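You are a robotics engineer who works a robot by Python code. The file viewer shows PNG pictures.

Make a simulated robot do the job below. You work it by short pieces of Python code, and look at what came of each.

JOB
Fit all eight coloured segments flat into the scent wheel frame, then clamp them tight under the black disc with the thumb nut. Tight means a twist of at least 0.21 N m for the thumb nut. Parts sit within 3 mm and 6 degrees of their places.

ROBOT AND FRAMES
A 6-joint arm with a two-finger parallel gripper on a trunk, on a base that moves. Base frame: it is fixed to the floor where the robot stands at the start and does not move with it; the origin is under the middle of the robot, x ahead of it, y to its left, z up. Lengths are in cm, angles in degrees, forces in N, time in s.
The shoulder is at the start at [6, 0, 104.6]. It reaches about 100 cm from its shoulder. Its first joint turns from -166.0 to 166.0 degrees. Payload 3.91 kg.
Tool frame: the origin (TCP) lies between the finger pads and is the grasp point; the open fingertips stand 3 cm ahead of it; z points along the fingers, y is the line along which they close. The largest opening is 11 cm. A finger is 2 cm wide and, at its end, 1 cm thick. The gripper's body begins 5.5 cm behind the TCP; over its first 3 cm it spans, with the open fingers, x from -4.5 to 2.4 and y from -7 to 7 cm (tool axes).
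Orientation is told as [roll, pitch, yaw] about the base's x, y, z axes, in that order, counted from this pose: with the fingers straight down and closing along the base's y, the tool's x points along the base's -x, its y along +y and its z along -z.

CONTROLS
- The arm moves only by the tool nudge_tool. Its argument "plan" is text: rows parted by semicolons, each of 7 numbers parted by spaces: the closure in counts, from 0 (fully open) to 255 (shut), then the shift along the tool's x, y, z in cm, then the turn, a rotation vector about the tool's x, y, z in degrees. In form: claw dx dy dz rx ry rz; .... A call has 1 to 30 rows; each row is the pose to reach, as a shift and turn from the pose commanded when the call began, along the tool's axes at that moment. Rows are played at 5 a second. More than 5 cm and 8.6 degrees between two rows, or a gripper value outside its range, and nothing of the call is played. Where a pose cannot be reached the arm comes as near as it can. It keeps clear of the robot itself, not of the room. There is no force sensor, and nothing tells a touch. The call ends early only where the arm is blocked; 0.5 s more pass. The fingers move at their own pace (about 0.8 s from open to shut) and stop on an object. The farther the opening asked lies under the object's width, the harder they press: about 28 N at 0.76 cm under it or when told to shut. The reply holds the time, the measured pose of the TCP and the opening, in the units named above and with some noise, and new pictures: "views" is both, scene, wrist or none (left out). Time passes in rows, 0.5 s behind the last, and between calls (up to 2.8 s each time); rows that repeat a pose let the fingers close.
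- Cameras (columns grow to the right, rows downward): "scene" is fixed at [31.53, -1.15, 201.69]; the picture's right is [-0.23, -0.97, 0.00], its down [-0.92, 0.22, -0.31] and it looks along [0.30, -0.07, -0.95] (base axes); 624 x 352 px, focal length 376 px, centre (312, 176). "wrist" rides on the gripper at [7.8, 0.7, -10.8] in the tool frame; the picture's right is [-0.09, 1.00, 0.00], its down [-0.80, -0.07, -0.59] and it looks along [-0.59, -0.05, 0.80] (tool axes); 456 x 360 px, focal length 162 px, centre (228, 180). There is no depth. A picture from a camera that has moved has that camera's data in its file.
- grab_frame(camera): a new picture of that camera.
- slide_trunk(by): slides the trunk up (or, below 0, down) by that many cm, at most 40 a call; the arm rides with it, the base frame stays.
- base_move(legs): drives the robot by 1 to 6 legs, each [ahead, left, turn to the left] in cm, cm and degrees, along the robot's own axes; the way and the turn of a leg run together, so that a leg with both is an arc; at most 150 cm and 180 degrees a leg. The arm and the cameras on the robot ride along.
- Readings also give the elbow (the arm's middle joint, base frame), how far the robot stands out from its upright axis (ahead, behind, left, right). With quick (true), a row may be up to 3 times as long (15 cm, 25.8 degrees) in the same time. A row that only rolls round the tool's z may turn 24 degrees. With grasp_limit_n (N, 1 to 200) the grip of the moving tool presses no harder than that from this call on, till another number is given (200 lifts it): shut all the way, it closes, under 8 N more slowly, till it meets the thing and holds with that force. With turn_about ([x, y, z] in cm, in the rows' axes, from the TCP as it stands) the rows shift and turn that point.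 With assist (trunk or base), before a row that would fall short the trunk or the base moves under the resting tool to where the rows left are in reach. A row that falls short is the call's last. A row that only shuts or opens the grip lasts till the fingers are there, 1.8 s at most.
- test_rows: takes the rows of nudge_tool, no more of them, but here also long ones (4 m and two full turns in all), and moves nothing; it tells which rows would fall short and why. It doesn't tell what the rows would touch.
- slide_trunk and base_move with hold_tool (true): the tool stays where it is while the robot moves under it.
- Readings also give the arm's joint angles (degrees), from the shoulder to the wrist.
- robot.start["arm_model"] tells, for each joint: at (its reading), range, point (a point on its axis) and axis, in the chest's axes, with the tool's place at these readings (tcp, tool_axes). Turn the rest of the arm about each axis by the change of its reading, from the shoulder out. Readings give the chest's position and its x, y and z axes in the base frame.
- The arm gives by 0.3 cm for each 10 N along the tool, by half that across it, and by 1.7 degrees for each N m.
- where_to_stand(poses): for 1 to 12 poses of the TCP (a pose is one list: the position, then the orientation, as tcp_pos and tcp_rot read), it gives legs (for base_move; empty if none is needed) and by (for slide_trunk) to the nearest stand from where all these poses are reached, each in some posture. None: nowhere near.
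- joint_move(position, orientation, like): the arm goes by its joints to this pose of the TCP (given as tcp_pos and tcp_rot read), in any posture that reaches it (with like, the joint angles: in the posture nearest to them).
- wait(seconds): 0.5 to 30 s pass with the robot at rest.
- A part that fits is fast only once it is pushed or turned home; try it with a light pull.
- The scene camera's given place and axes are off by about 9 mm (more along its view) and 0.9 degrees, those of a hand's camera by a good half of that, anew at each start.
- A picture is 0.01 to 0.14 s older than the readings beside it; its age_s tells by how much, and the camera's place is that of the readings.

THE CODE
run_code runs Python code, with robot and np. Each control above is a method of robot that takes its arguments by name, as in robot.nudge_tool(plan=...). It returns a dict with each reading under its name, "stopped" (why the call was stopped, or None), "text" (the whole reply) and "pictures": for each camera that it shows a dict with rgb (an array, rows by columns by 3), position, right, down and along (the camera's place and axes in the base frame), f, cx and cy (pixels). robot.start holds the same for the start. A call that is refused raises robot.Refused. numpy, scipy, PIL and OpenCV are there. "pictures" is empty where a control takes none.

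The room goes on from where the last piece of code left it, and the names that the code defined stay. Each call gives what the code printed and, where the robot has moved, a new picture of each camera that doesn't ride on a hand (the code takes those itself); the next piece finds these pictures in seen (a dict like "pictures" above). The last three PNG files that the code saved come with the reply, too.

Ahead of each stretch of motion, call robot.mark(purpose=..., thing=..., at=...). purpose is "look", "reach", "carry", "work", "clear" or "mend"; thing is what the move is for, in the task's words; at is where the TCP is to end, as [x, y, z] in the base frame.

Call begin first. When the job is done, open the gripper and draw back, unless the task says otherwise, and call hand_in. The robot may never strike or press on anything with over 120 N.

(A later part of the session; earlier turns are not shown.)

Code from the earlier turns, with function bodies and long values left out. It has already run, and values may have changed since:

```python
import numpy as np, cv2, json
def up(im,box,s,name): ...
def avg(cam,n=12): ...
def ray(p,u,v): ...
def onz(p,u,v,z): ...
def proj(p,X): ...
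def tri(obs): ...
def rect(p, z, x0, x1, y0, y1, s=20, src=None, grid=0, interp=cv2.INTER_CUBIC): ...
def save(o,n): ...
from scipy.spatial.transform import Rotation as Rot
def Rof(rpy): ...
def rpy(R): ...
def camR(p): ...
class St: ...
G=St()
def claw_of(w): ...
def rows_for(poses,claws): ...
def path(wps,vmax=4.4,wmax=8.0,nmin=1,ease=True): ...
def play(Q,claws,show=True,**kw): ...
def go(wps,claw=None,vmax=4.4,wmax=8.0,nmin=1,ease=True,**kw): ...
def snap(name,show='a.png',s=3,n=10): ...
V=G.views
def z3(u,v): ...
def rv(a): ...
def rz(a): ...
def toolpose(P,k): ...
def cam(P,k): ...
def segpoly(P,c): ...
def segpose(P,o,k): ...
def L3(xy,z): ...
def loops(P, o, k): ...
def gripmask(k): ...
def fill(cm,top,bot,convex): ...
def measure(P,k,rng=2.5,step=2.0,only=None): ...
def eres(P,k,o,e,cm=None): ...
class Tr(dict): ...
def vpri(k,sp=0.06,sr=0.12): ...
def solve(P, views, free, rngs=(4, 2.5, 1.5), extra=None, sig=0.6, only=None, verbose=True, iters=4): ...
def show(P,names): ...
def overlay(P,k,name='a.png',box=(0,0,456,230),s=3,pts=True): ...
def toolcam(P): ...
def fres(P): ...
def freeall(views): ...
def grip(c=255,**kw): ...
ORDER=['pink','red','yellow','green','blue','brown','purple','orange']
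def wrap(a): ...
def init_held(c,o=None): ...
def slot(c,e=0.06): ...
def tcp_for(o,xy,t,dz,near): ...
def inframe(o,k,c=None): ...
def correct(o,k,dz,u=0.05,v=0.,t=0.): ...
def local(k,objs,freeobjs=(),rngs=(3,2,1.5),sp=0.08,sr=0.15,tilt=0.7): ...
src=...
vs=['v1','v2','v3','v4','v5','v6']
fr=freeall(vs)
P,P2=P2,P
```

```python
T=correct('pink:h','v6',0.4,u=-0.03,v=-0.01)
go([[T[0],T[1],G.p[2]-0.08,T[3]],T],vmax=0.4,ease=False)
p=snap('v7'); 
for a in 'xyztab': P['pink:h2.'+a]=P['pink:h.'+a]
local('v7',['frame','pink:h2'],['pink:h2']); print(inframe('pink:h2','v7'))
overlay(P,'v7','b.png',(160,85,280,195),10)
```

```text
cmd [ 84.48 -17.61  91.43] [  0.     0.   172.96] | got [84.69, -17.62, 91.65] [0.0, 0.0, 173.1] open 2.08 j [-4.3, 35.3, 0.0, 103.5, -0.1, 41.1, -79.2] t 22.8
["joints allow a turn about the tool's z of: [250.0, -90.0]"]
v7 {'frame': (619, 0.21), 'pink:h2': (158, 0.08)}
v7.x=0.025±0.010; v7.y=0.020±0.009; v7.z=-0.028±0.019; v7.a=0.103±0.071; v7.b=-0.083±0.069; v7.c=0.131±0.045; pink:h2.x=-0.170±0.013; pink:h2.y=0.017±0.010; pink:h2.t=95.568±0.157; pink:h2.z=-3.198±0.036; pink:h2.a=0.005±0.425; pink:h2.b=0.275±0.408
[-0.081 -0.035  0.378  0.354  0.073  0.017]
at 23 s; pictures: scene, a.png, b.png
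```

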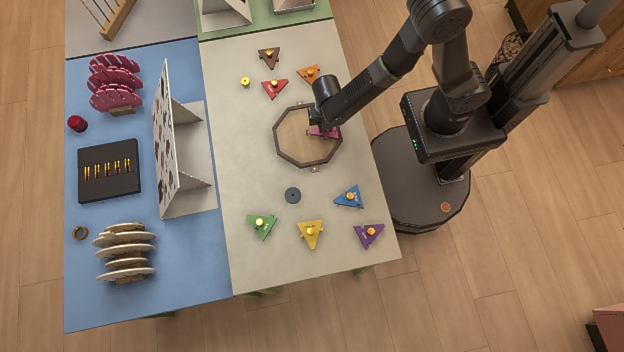

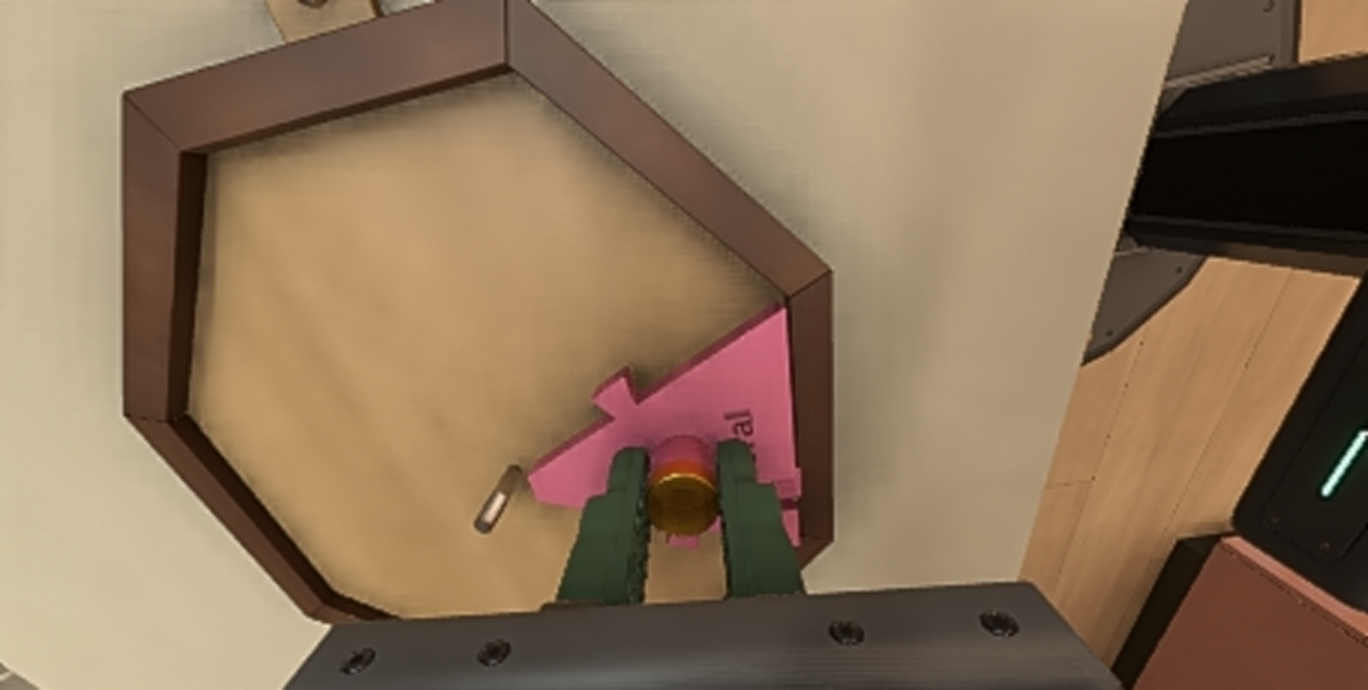

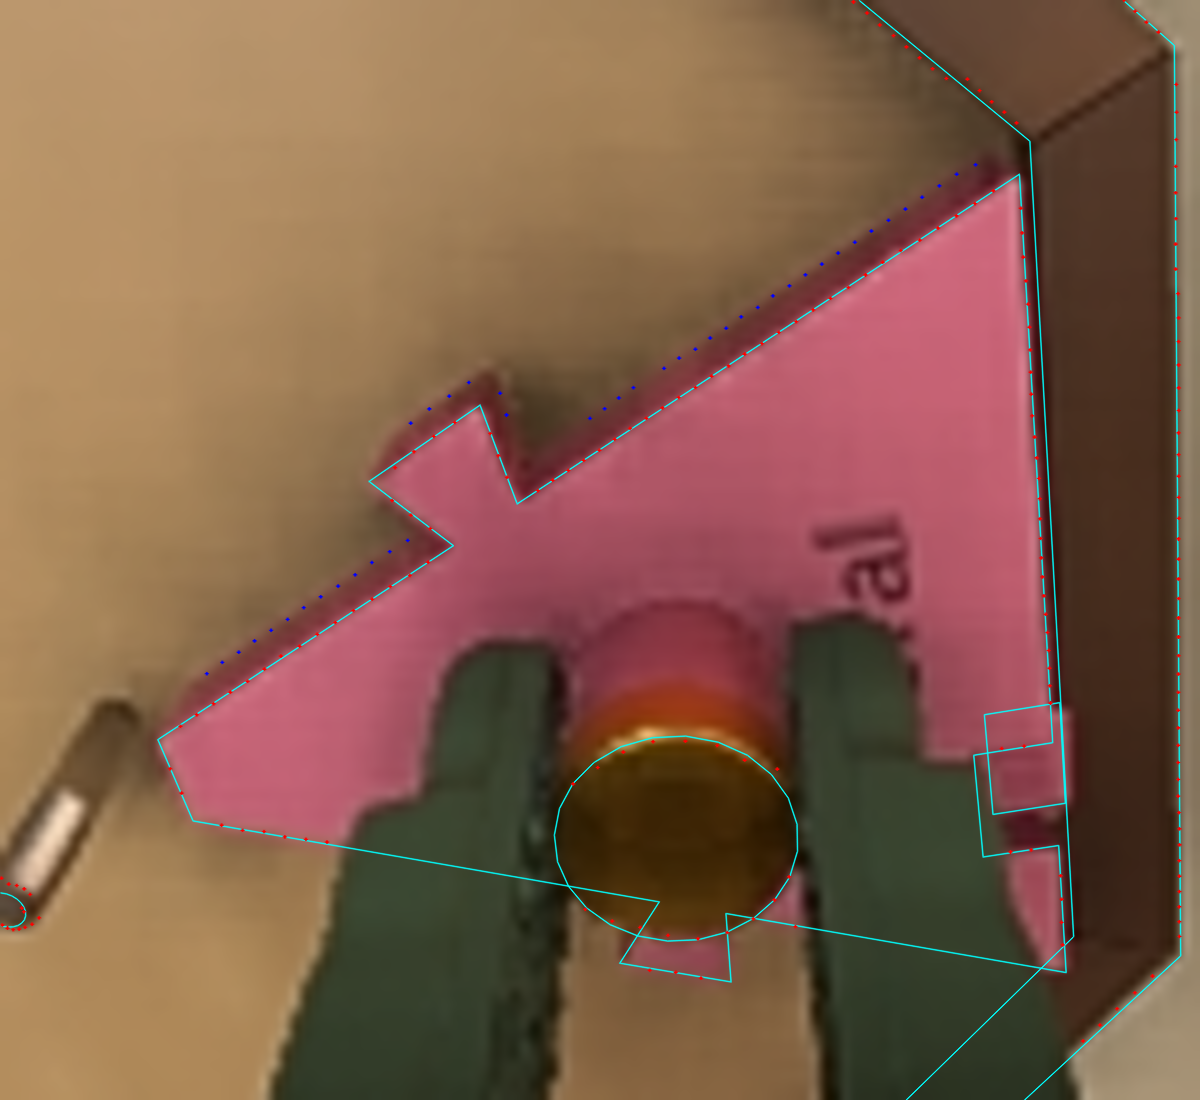

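```python
T=correct('pink:h2','v7',-0.1,u=0.08,v=-0.01)
go([[T[0],T[1],G.p[2]-0.25,T[3]],T],vmax=0.4,ease=False)
p=snap('v8',None)
for a in 'xyztab': P['pink:h3.'+a]=P['pink:h.'+a]
local('v8',['frame','pink:h3'],['pink:h3']); print(inframe('pink:h3','v8'))
overlay(P,'v8','b.png',(160,85,280,195),10)
```

```text
cmd [ 84.5  -17.77  90.95] [  0.     0.   172.94] | got [84.71, -17.81, 91.19] [0.0, 0.0, 173.1] open 2.08 j [-4.2, 35.7, 0.0, 103.9, 0.0, 40.3, -79.3] t 23.5
["joints allow a turn about the tool's z of: [250.0, -90.0]"]
v8 {'frame': (623, 0.24), 'pink:h3': (163, 0.08)}
v8.x=0.047±0.010; v8.y=-0.013±0.008; v8.z=0.096±0.019; v8.a=0.096±0.068; v8.b=-0.061±0.068; v8.c=0.128±0.044; pink:h3.x=-0.166±0.013; pink:h3.y=0.011±0.010; pink:h3.t=95.570±0.155; pink:h3.z=-3.196±0.037; pink:h3.a=0.028±0.432; pink:h3.b=0.235±0.398
[ 0.107  0.009  0.026  0.29   0.046 -0.   ]
at 24 s; pictures: scene, b.png
```

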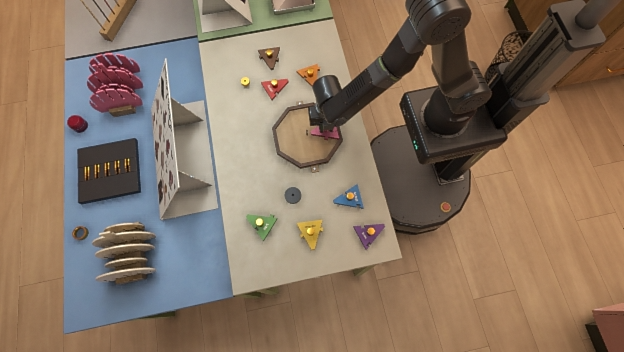

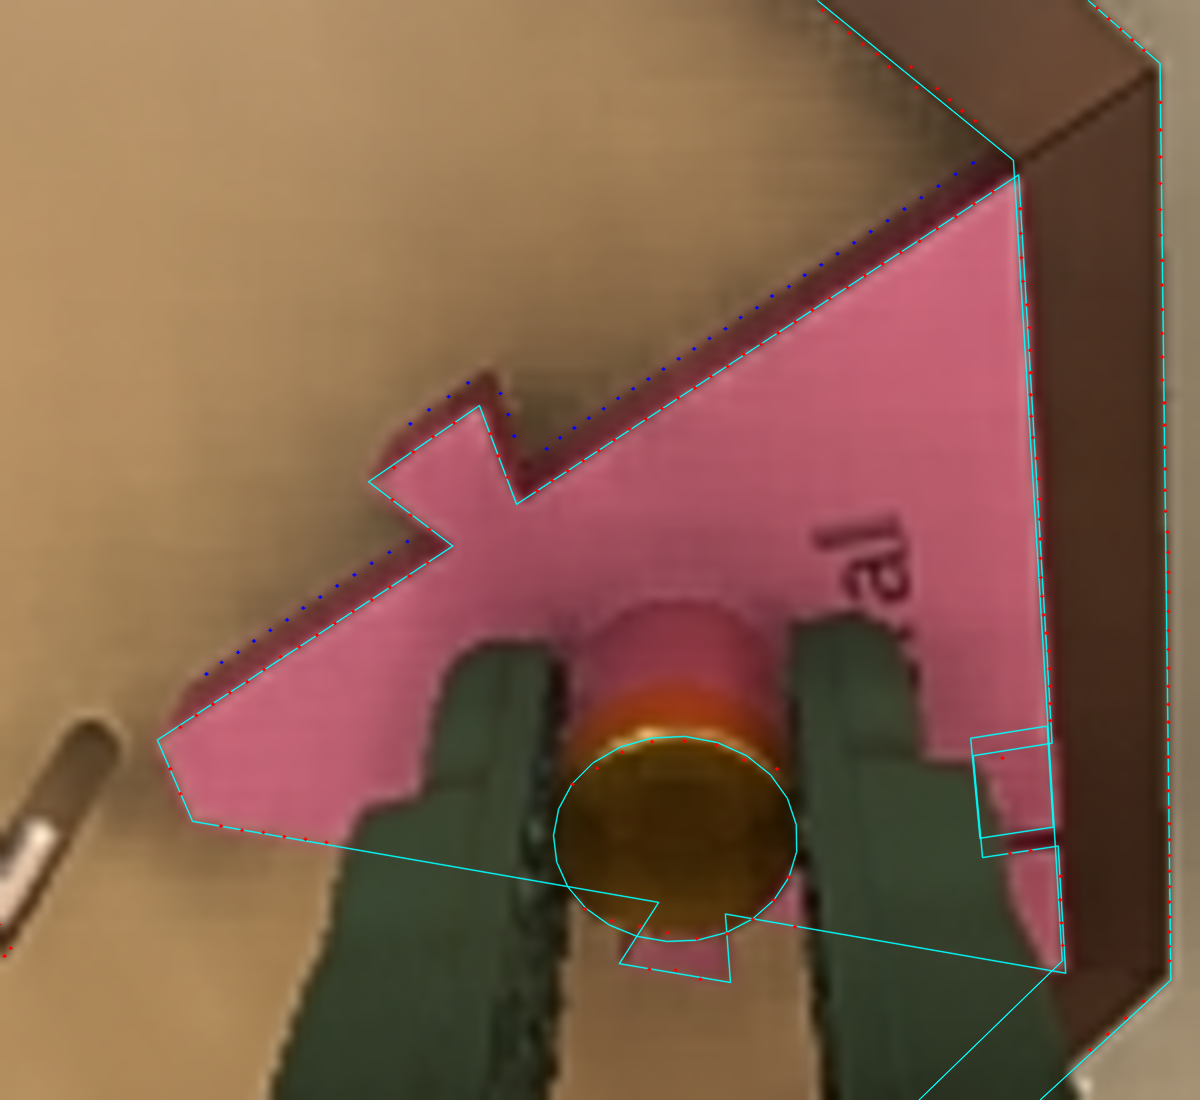

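```python
def release_to(c,yaw,xy=None,z=95.5,w=4.2,zmid=96.5):
    robot.mark(purpose='clear',thing=G.held+' segment',at=[G.p[0],G.p[1],94.5])
    x,y=xy if xy is not None else (P[c+':t.x'],P[c+':t.y'])
    grip(claw_of(3.4),show=False)
    robot.mark(purpose='reach',thing=c+' segment' if c in ORDER else c,at=[x,y,z])
    p0=G.p.copy(); y0=G.rpy[2]; mid=(p0[:2]+[x,y])/2
    Q=path([[p0[0],p0[1],p0[2]+2.6,y0],[*(p0[:2]*0.9+0.1*np.array([x,y])),zmid-0.5,y0+0.1*(yaw-y0)],[*mid,zmid+0.5,(y0+yaw)/2],[x,y,z,yaw]])
    return play(Q,[claw_of(3.4) if q[2]<94.5 and i<4 else claw_of(w) for i,q in enumerate(Q)])
def setplaced(c,o,k):
    t,R=segpose(P,o,k); P[c+':p.x'],P[c+':p.y']=t[:2]; P[c+':p.t']=np.degrees(np.arctan2(R[1,0],R[0,0]))
setplaced('pink','pink:h3','v8')
# scene picture -> table positions, tied to the hand camera's measures
SC=dict(pink=(87.25,9.2),purple=(46.5,-22.8),blue=(58.7,-19.6),orange=(105.6,-17.7),green=(57,9.3),yellow=(50.7,-5))
P['red:t.x'],P['red:t.y'],P['red:t.t']=105.3,-4.4,106
G.held='pink'
release_to('red',173,w=5)
p=snap('r1')
V['r1']['objs']=['red:t','brown:t','orange:t']; G.E={}; overlay(P,'r1','b.png')
```

```text
["joints allow a turn about the tool's z of: [250.0, -90.0]"]
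cmd [105.3  -4.4  95.5] [  0.   0. 173.] | got [105.56, -4.39, 95.59] [0.1, -0.1, 173.1] open 4.99 j [17.7, 48.8, 0.0, 67.4, 0.1, 63.9, -101.3] t 26.5
["joints allow a turn about the tool's z of: [270.0, -70.0]"]
at 27 s; pictures: scene, a.png, b.png
```

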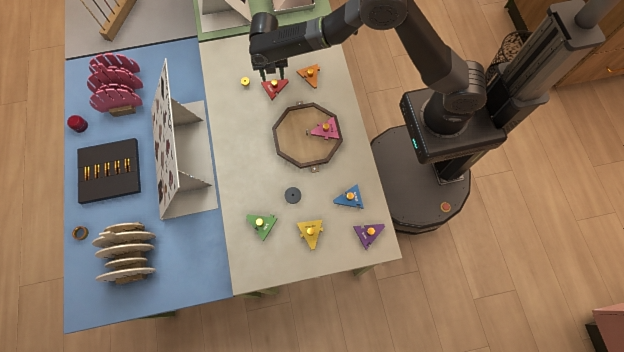

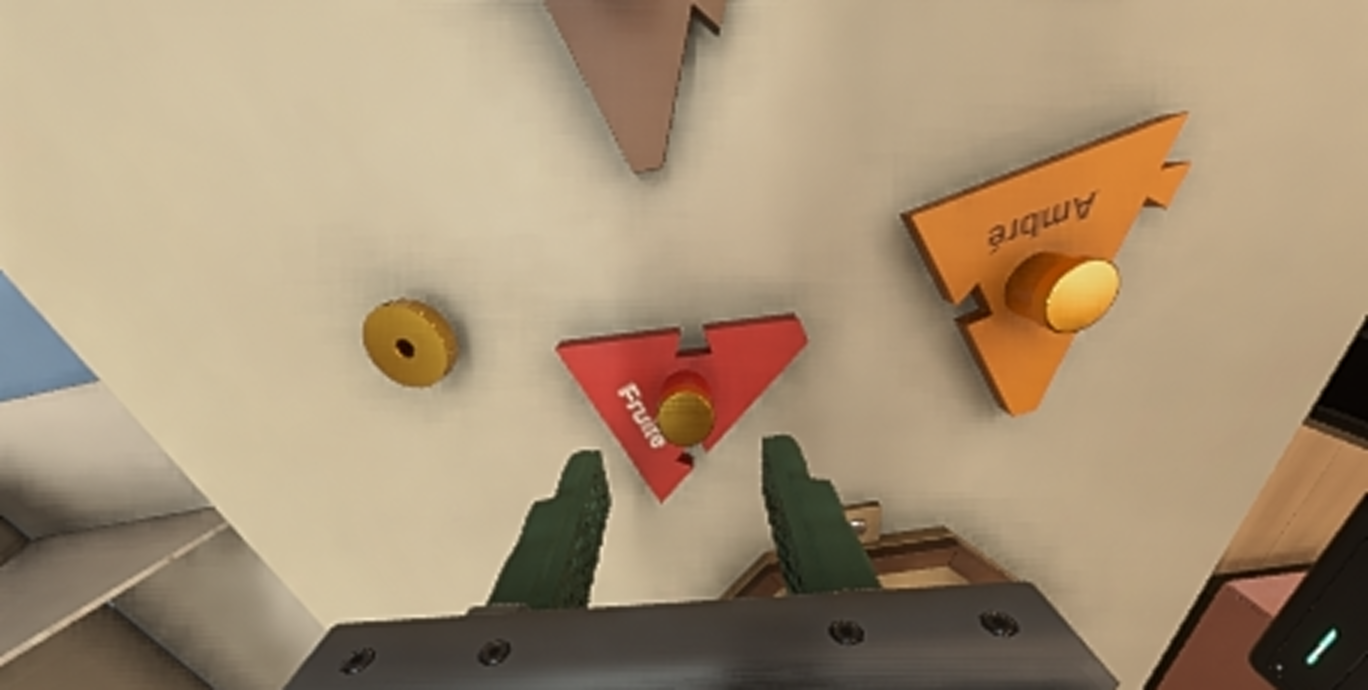

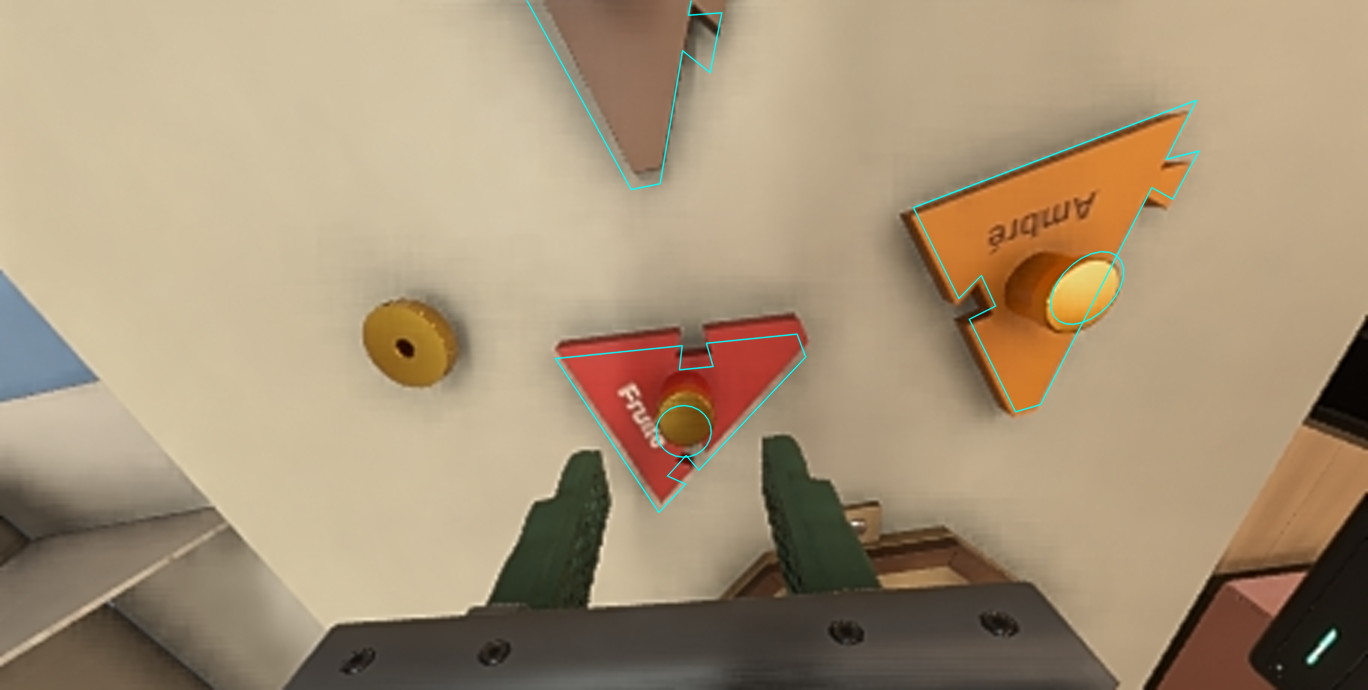

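```python
P['red:t.x']+=0.6; P['red:t.y']-=0.1; P['brown:t.x']+=0.3; P['brown:t.y']-=0.2; P['orange:t.x']-=0.2; P['orange:t.y']+=0.1
P.update({'red.sl':7.78,'red.sr':5.31,'brown.sr':5.31,'brown.sl':7.78,'blue.sl':5.31,'yellow.sl':6.55,'green.sr':6.55,'green.sl':9.02})
local('r1',['red:t','brown:t','orange:t'],['red:t','brown:t','orange:t'],rngs=(5,3,2),sp=0.01,sr=0.02)
V['r1']['objs']=['frame','red:t','brown:t','orange:t']
vs=['v1','v2','v3','v4','v5','v6','v7','r1']; V['v7']['objs']=['frame','pink:h']; fr=freeall(vs)
sd=solve(P,vs,fr,rngs=(3,2,1.5),extra=[fres])
show(P,[n for n in fr if n[0] in 'mFzAr' or 'orange' in n or 'brown' in n or len(n)<4])
overlay(P,'r1','b.png',(170,0,410,180),5)
```

```text
r1 {'red:t': (163, 0.19), 'brown:t': (46, 0.3), 'orange:t': (190, 0.18)}
r1.x=0.000±0.010; r1.y=0.000±0.010; r1.z=0.005±0.009; r1.a=-0.007±0.020; r1.b=0.002±0.020; r1.c=0.000±0.020; red:t.x=105.746±0.013; red:t.y=-4.546±0.016; red:t.t=106.884±0.144; brown:t.x=118.439±0.031; brown:t.y=-5.243±0.024; brown:t.t=-3.913±0.426; orange:t.x=107.128±0.013; orange:t.y=-17.760±0.014; orange:t.t=6.783±0.108
v1 {'frame': (60, 0.15), 'purple:t': (76, 0.14), 'blue:t': (63, 0.12), 'yellow:t': (65, 0.13)}
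v2 {'frame': (537, 0.2), 'pink:t': (83, 0.18), 'orange:t': (63, 0.15), 'green:t': (75, 0.12)}
v3 {'frame': (408, 0.14), 'pink:t': (137, 0.16), 'orange:t': (69, 0.14)}
v4 {'frame': (315, 0.14), 'pink:h': (163, 0.1)}
v5 {'frame': (605, 0.23), 'pink:h': (136, 0.12)}
v6 {'frame': (615, 0.23), 'pink:h': (146, 0.1)}
v7 {'frame': (620, 0.22), 'pink:h': (158, 0.08)}
r1 {'frame': (31, 0.18), 'red:t': (165, 0.14), 'brown:t': (46, 0.09), 'orange:t': (193, 0.1)}
m.x=-0.196±0.037; m.y=0.064±0.027; m.z=-0.181±0.094; m.a=0.235±0.057; m.b=0.195±0.062; m.c=-0.089±0.103; wx=0.958±0.019; ztip=3.038±0.084; dop=0.147±0.047; Ro=9.858±0.027; Ri=1.158±0.022; Uk=6.300±0.027; rk=1.028±0.012; hk=2.614±0.028; th=1.116±0.015; zt=85.766±0.096; zf=86.744±0.093; zr=87.565±0.093; zk=87.516±0.162; Ai=10.022±0.017; Ao=11.209±0.019; kv=-1.788±0.024; kw=0.611±0.038; kd=0.777±0.084; knw=0.618±0.017; knd=0.775±0.071; rp=0.215±0.018; zp=90.266±0.097; tn=0.356±0.026; tw=0.621±0.025; td=0.890±0.010; nn=0.458±0.066; nw=0.706±0.066; nd=0.901±0.017; F.x=84.849±0.026; F.y=-11.363±0.026; F.t=-91.293±0.109; orange.sl=6.493±0.034; orange.sr=8.914±0.036; orange:t.x=107.242±0.054; orange:t.y=-17.763±0.050; orange:t.t=6.908±0.179; r1.x=0.049±0.048; r1.y=-0.025±0.045; r1.z=0.030±0.041; r1.a=-0.052±0.095; r1.b=-0.001±0.105; r1.c=0.061±0.107; red.sl=7.719±0.071; red.sr=5.262±0.042; red:t.x=105.834±0.044; red:t.y=-4.583±0.050; red:t.t=107.014±0.203; brown.sl=7.780±0.300; brown.sr=5.394±0.032; brown:t.x=118.367±0.070; brown:t.y=-5.283±0.067; brown:t.t=-4.162±0.474
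at 27 s; pictures: b.png
```

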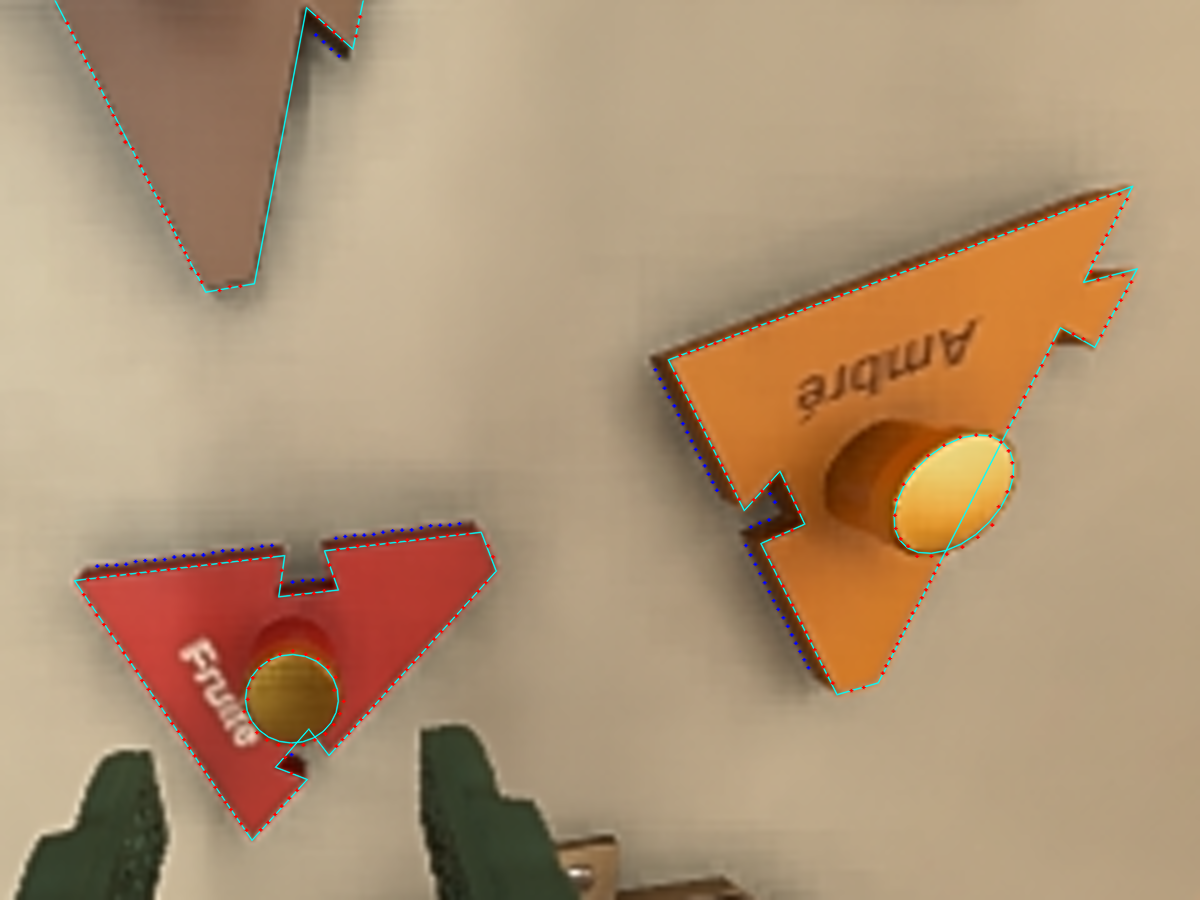

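```python
PLACED=['pink']
def pick(c,k,others=()):
    x,y=P[c+':t.x'],P[c+':t.y']; zg=P['zt']+P['th']+3.3; yaw=G.rpy[2]
    robot.mark(purpose='reach',thing=c+' segment',at=[x,y,zg])
    Q=path([[x,y,93,yaw],[x,y,zg,yaw]],vmax=2.5)
    play(np.vstack([Q,Q[-1]]),[claw_of(4)]*len(Q)+[255])
    snap(k,None); init_held(c); G.held=c
    local(k,[c+':h',*others],[c+':h'],rngs=(4,3,2,1.5),sp=0.04,sr=0.08,tilt=0.4)
    overlay(P,k,'b.png',(150,70,310,200),7)
def carry(c,k,near,dz=1.55,side=0.4):
    o=c+':h'; T=tcp_for(o,*slot(c,0.11),0,near); p0=G.p.copy(); y0=G.rpy[2]
    robot.mark(purpose='carry',thing=c+' segment',at=list(T[:3]))
    th=np.radians(slot(c)[1]); off=side*np.array([-np.sin(th),np.cos(th)])
    d=T[:2]+off-p0[:2]; u=d/np.linalg.norm(d); dy=T[3]-y0
    go([[*(p0[:2]+0.3*u),94.2,y0+0.015*dy],[*(p0[:2]+0.25*d),97,y0+0.25*dy],[*(p0[:2]+0.8*d),97,y0+0.85*dy],[*(T[:2]+off),95.6,T[3]],[*(T[:2]+off*0.5),94,T[3]],[T[0],T[1],T[2]+dz,T[3]]])
    snap(k)
pick('red','r2',['orange:t','brown:t'])
```

```text
cmd [105.83  -4.58  90.18] [  0.   0. 173.] | got [106.11, -4.63, 90.35] [0.3, -0.2, 173.1] open 2.07 j [18.3, 53.3, 0.0, 68.9, 0.1, 58.0, -101.9] t 28.4
["joints allow a turn about the tool's z of: [270.0, -70.0]"]
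r2 {'red:h': (160, 0.2), 'orange:t': (307, 0.18), 'brown:t': (47, 0.23)}
r2.x=0.092±0.012; r2.y=-0.010±0.010; r2.z=0.002±0.019; r2.a=-0.057±0.063; r2.b=0.029±0.069; r2.c=0.046±0.037; red:h.x=0.094±0.015; red:h.y=-0.018±0.013; red:h.t=-66.023±0.170; red:h.z=-3.284±0.034; red:h.a=0.082±0.343; red:h.b=0.051±0.285
at 28 s; pictures: scene, b.png
```

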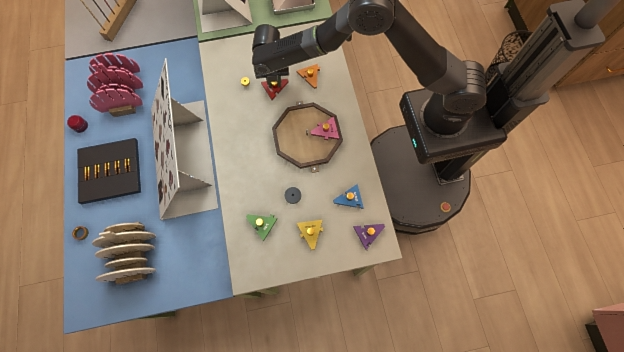

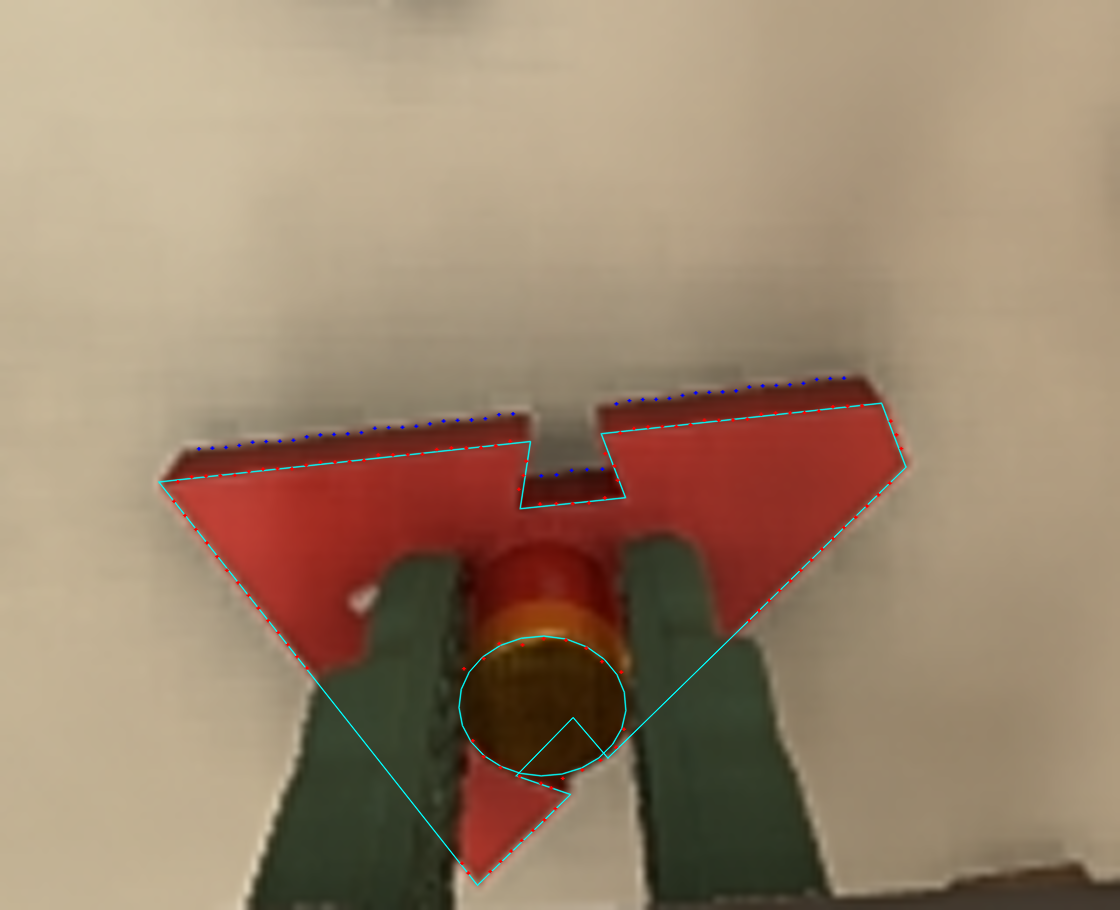

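```python
carry('red','r3',20)
def placed_rel(c):
    th=P['F.t']+45*ORDER.index(c); q=rz(-th)@[P[c+':p.x']-P['F.x'],P[c+':p.y']-P['F.y'],0]
    return np.array([q[0]-P['Uk'],q[1],wrap(P[c+':p.t']-th)]).round(3)
def check(c,k,nb=None,hfree=True,box=(120,20,340,200)):
    pl=[x+':p' for x in PLACED]; nb=nb or [PLACED[-1]]
    local(k,['frame',c+':h']+pl,([c+':h'] if hfree else [])+[x+':p' for x in nb],tilt=0.4)
    print('held u,v,z,tilts,yaw',inframe(c+':h',k),{x:placed_rel(x) for x in nb})
    overlay(P,k,'b.png',box,6)
check('red','r3')
```

```text
cmd [ 89.18 -16.01  92.69] [ 0.    0.   19.73] | got [89.42, -16.14, 92.81] [-0.2, 0.1, 19.7] open 2.07 j [2.1, 35.7, 0.0, 99.2, -0.1, 45.3, 67.8] t 33.3
["joints allow a turn about the tool's z of: [100.0, -240.0]"]
r3 {'frame': (538, 0.19), 'red:h': (165, 0.37), 'pink:p': (151, 0.23)}
r3.x=-0.032±0.014; r3.y=-0.063±0.014; r3.z=0.022±0.015; r3.a=-0.096±0.074; r3.b=-0.040±0.064; r3.c=-0.020±0.058; red:h.x=-0.015±0.019; red:h.y=-0.078±0.015; red:h.t=-66.051±0.195; red:h.z=-2.988±0.036; red:h.a=-0.306±0.348; red:h.b=0.209±0.320; pink:p.x=84.715±0.012; pink:p.y=-17.814±0.010; pink:p.t=-91.379±0.119
held u,v,z,tilts,yaw [ 0.149 -0.192  1.869 -0.353 -0.292 -0.048] {'pink': array([ 0.152,  0.012, -0.085])}
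at 33 s; pictures: scene, a.png, b.png
```

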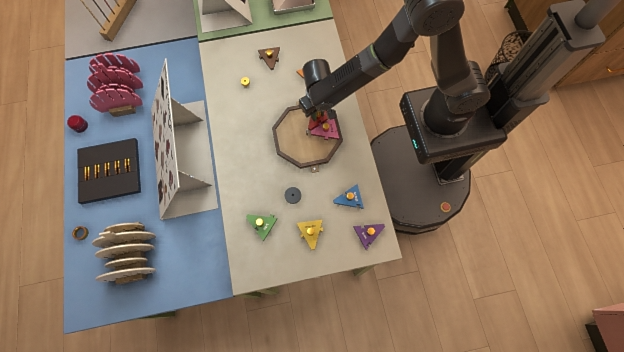

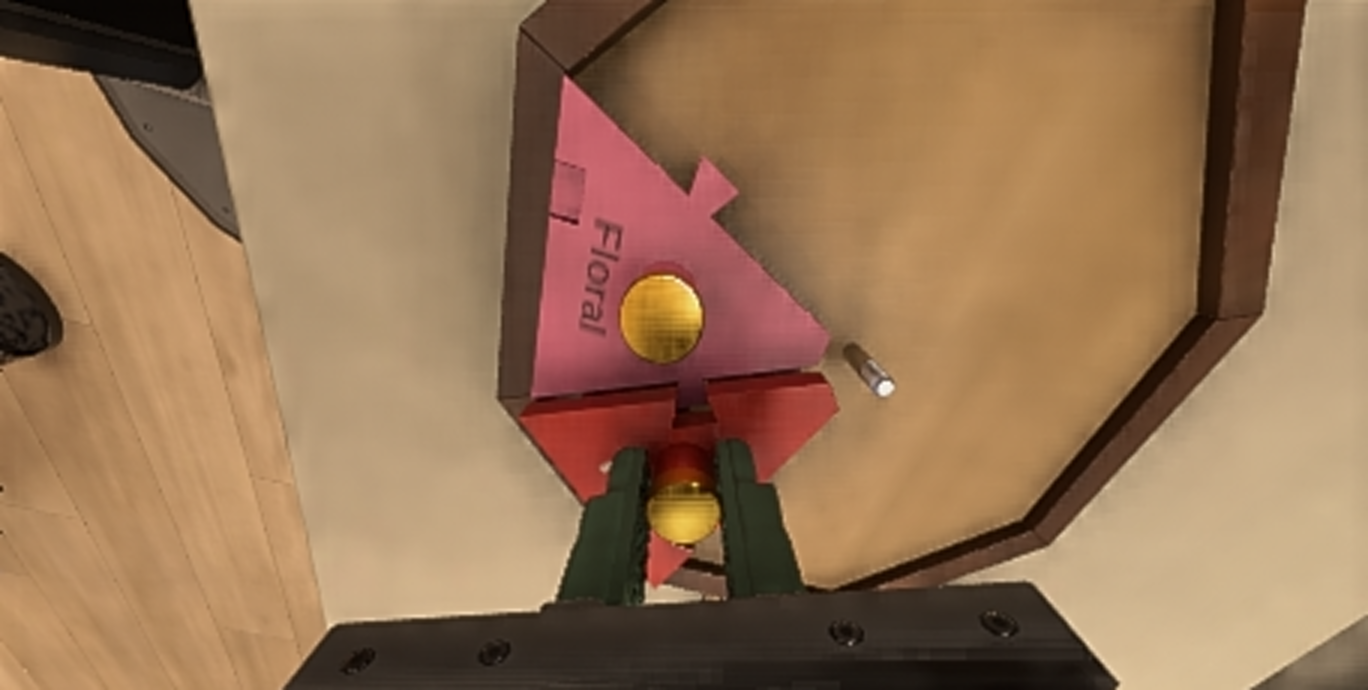

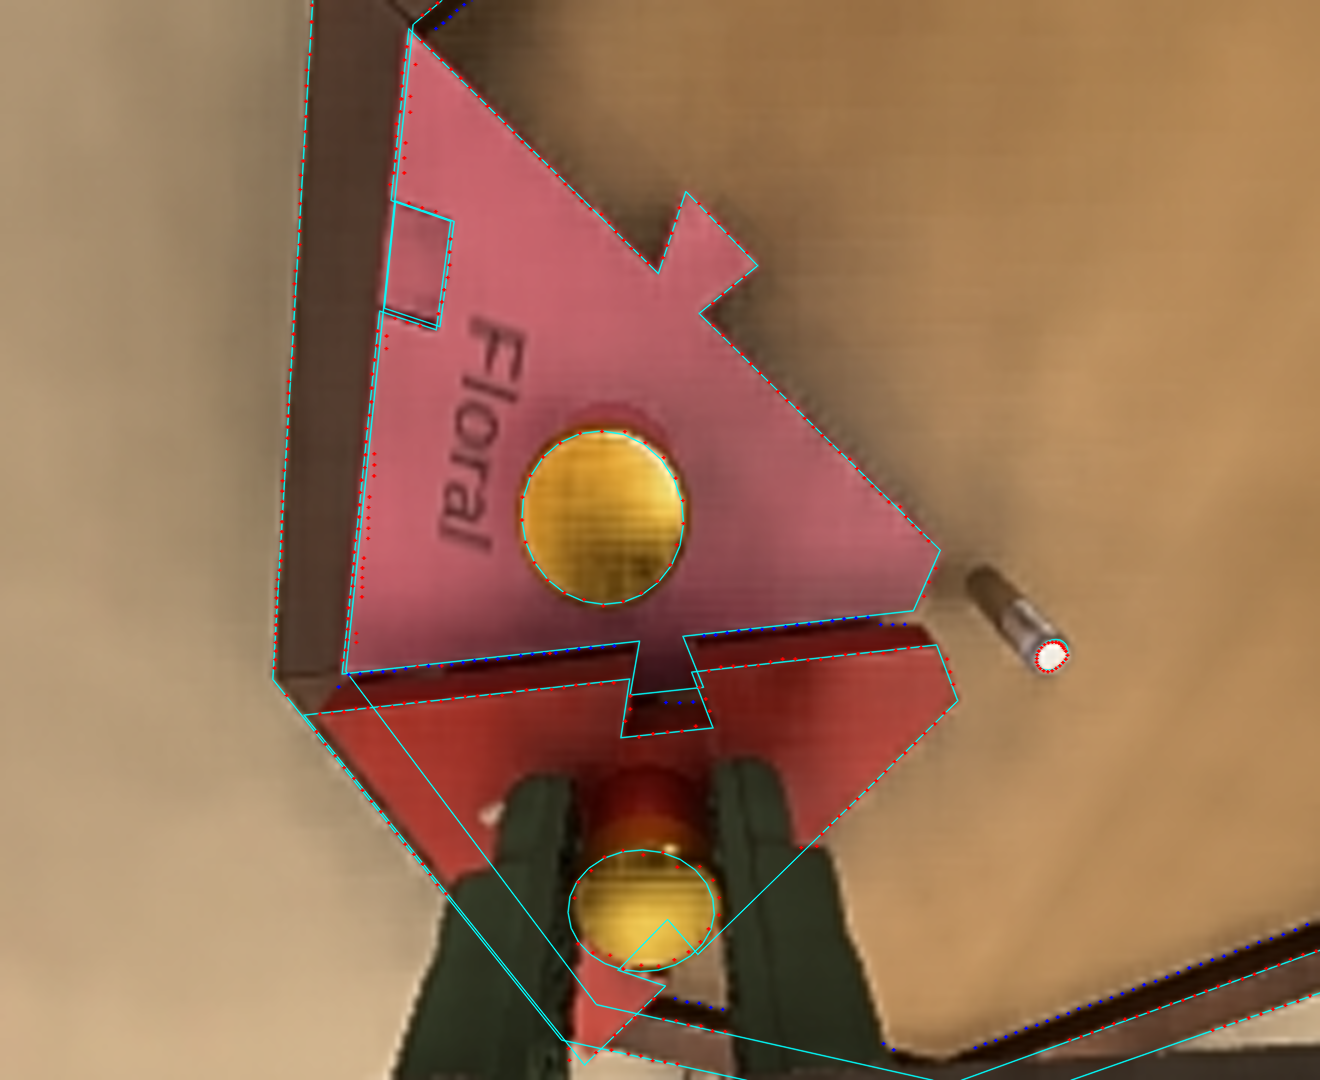

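```python
P.update({'red:h.x':0.094,'red:h.y':-0.018,'red:h.t':-66.02,'red:h.z':-3.284,'red:h.a':0.08,'red:h.b':0.05})
check('red','r3',hfree=False)
```

```text
r3 {'frame': (543, 0.19), 'red:h': (139, 0.32), 'pink:p': (164, 0.26)}
r3.x=-0.030±0.014; r3.y=-0.067±0.014; r3.z=0.019±0.014; r3.a=-0.078±0.071; r3.b=-0.030±0.064; r3.c=-0.020±0.058; pink:p.x=84.719±0.012; pink:p.y=-17.813±0.010; pink:p.t=-91.377±0.117
held u,v,z,tilts,yaw [ 0.142 -0.069  1.569 -0.046  0.016 -0.017] {'pink': array([ 0.151,  0.016, -0.083])}
at 33 s; pictures: b.png
```

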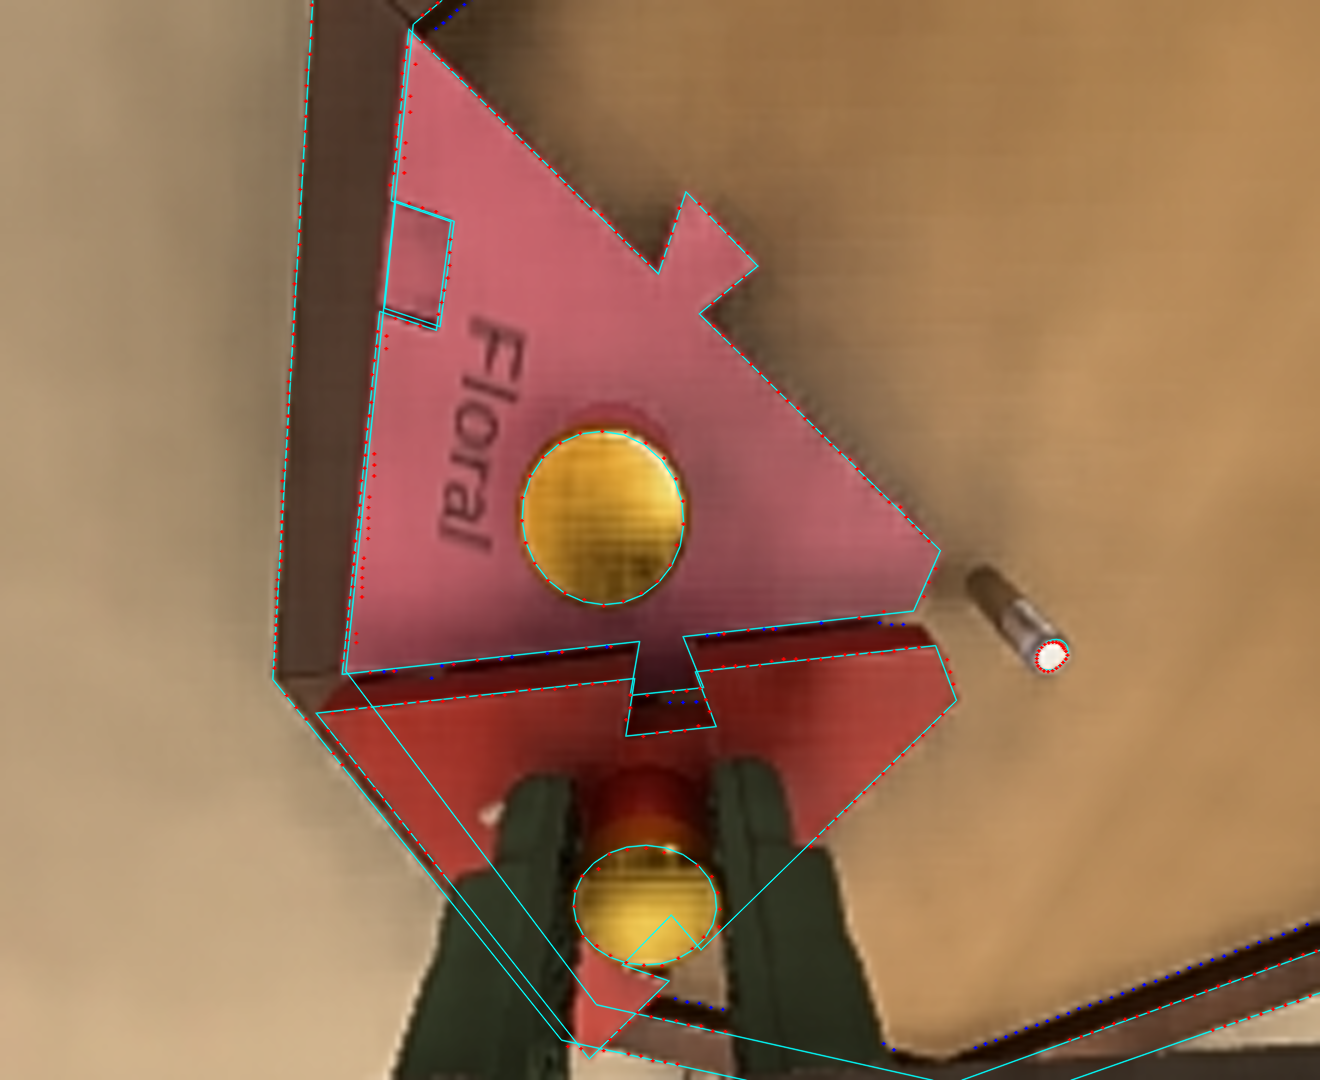

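```python
def lower(c,k,k2,dz=0.7,u=0.11,v=0.,t=0.,nb=None):
    T=correct(c+':h',k,dz,u,v,t); z0=G.p[2]
    Q=np.array([[T[0],T[1],z0-0.15,0,0,T[3]],[T[0],T[1],(z0-0.15+T[2])/2+0.08,0,0,T[3]],[T[0],T[1],T[2],0,0,T[3]]])
    play(Q,[255]*3); snap(k2,None); check(c,k2,nb=nb,hfree=False)
lower('red','r3','r4',u=0.105,v=0.0)
```

```text
cmd [ 89.21 -15.94  91.83] [ 0.    0.   19.75] | got [89.35, -15.82, 92.04] [0.0, -0.1, 19.8] open 2.07 j [2.1, 36.7, 0.0, 99.5, -0.2, 43.6, 67.8] t 34.3
["joints allow a turn about the tool's z of: [100.0, -240.0]"]
r4 {'frame': (561, 0.19), 'red:h': (118, 0.24), 'pink:p': (155, 0.21)}
r4.x=-0.049±0.013; r4.y=0.030±0.013; r4.z=0.050±0.014; r4.a=0.132±0.070; r4.b=-0.117±0.063; r4.c=0.052±0.055; pink:p.x=84.704±0.012; pink:p.y=-17.717±0.009; pink:p.t=-90.852±0.112
held u,v,z,tilts,yaw [0.017 0.065 0.732 0.162 0.108 0.072] {'pink': array([ 0.055, -0.001,  0.441])}
at 34 s; pictures: scene, b.png
```

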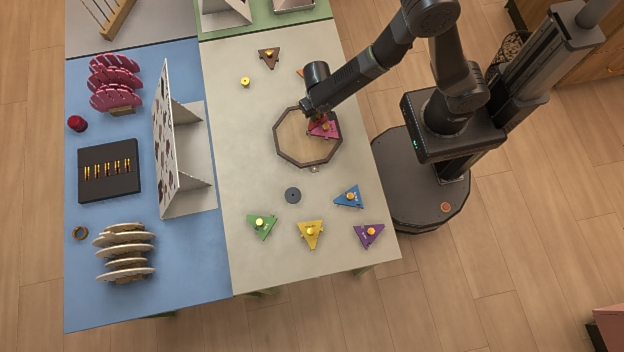

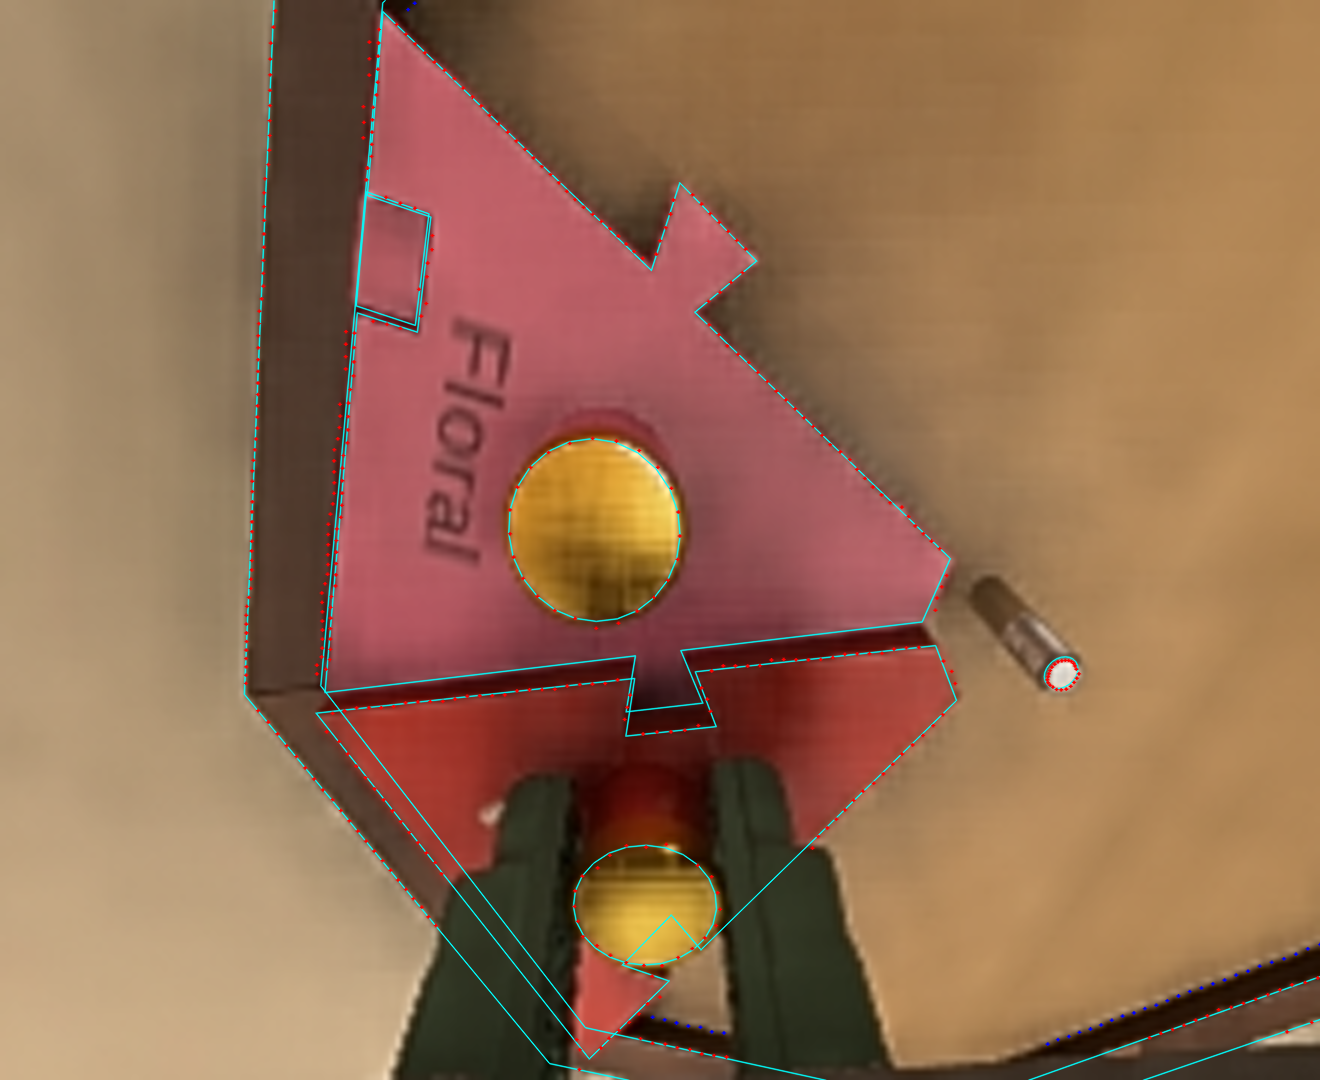

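```python
def seat(c,k,k2,u=0.09,v=0.01,t=0.,nb=None):
    T=correct(c+':h',k,-0.1,u,v,t); p0=G.p.copy()
    Q=np.array([[(T[0]+p0[0])/2,(T[1]+p0[1])/2,(p0[2]+T[2])/2-0.05,0,0,T[3]],[*T[:3],0,0,T[3]]])
    play(Q,[255]*2); snap(k2,None); check(c,k2,nb=nb,hfree=False)
seat('red','r4','r5',u=0.08,v=0.02)
```

```text
cmd [ 89.22 -16.01  90.99] [ 0.    0.   19.67] | got [89.36, -16.04, 91.28] [0.1, -0.1, 19.8] open 2.07 j [2.1, 37.5, 0.0, 100.0, -0.2, 42.2, 67.8] t 35.1
["joints allow a turn about the tool's z of: [100.0, -240.0]"]
r5 {'frame': (538, 0.2), 'red:h': (113, 0.6), 'pink:p': (216, 0.24)}
r5.x=-0.027±0.012; r5.y=-0.017±0.011; r5.z=0.136±0.012; r5.a=0.300±0.058; r5.b=-0.103±0.062; r5.c=0.092±0.054; pink:p.x=84.715±0.011; pink:p.y=-17.736±0.009; pink:p.t=-91.199±0.095
held u,v,z,tilts,yaw [ 0.121  0.009 -0.014  0.269  0.239  0.04 ] {'pink': array([0.074, 0.011, 0.094])}
at 35 s; pictures: scene, b.png
```

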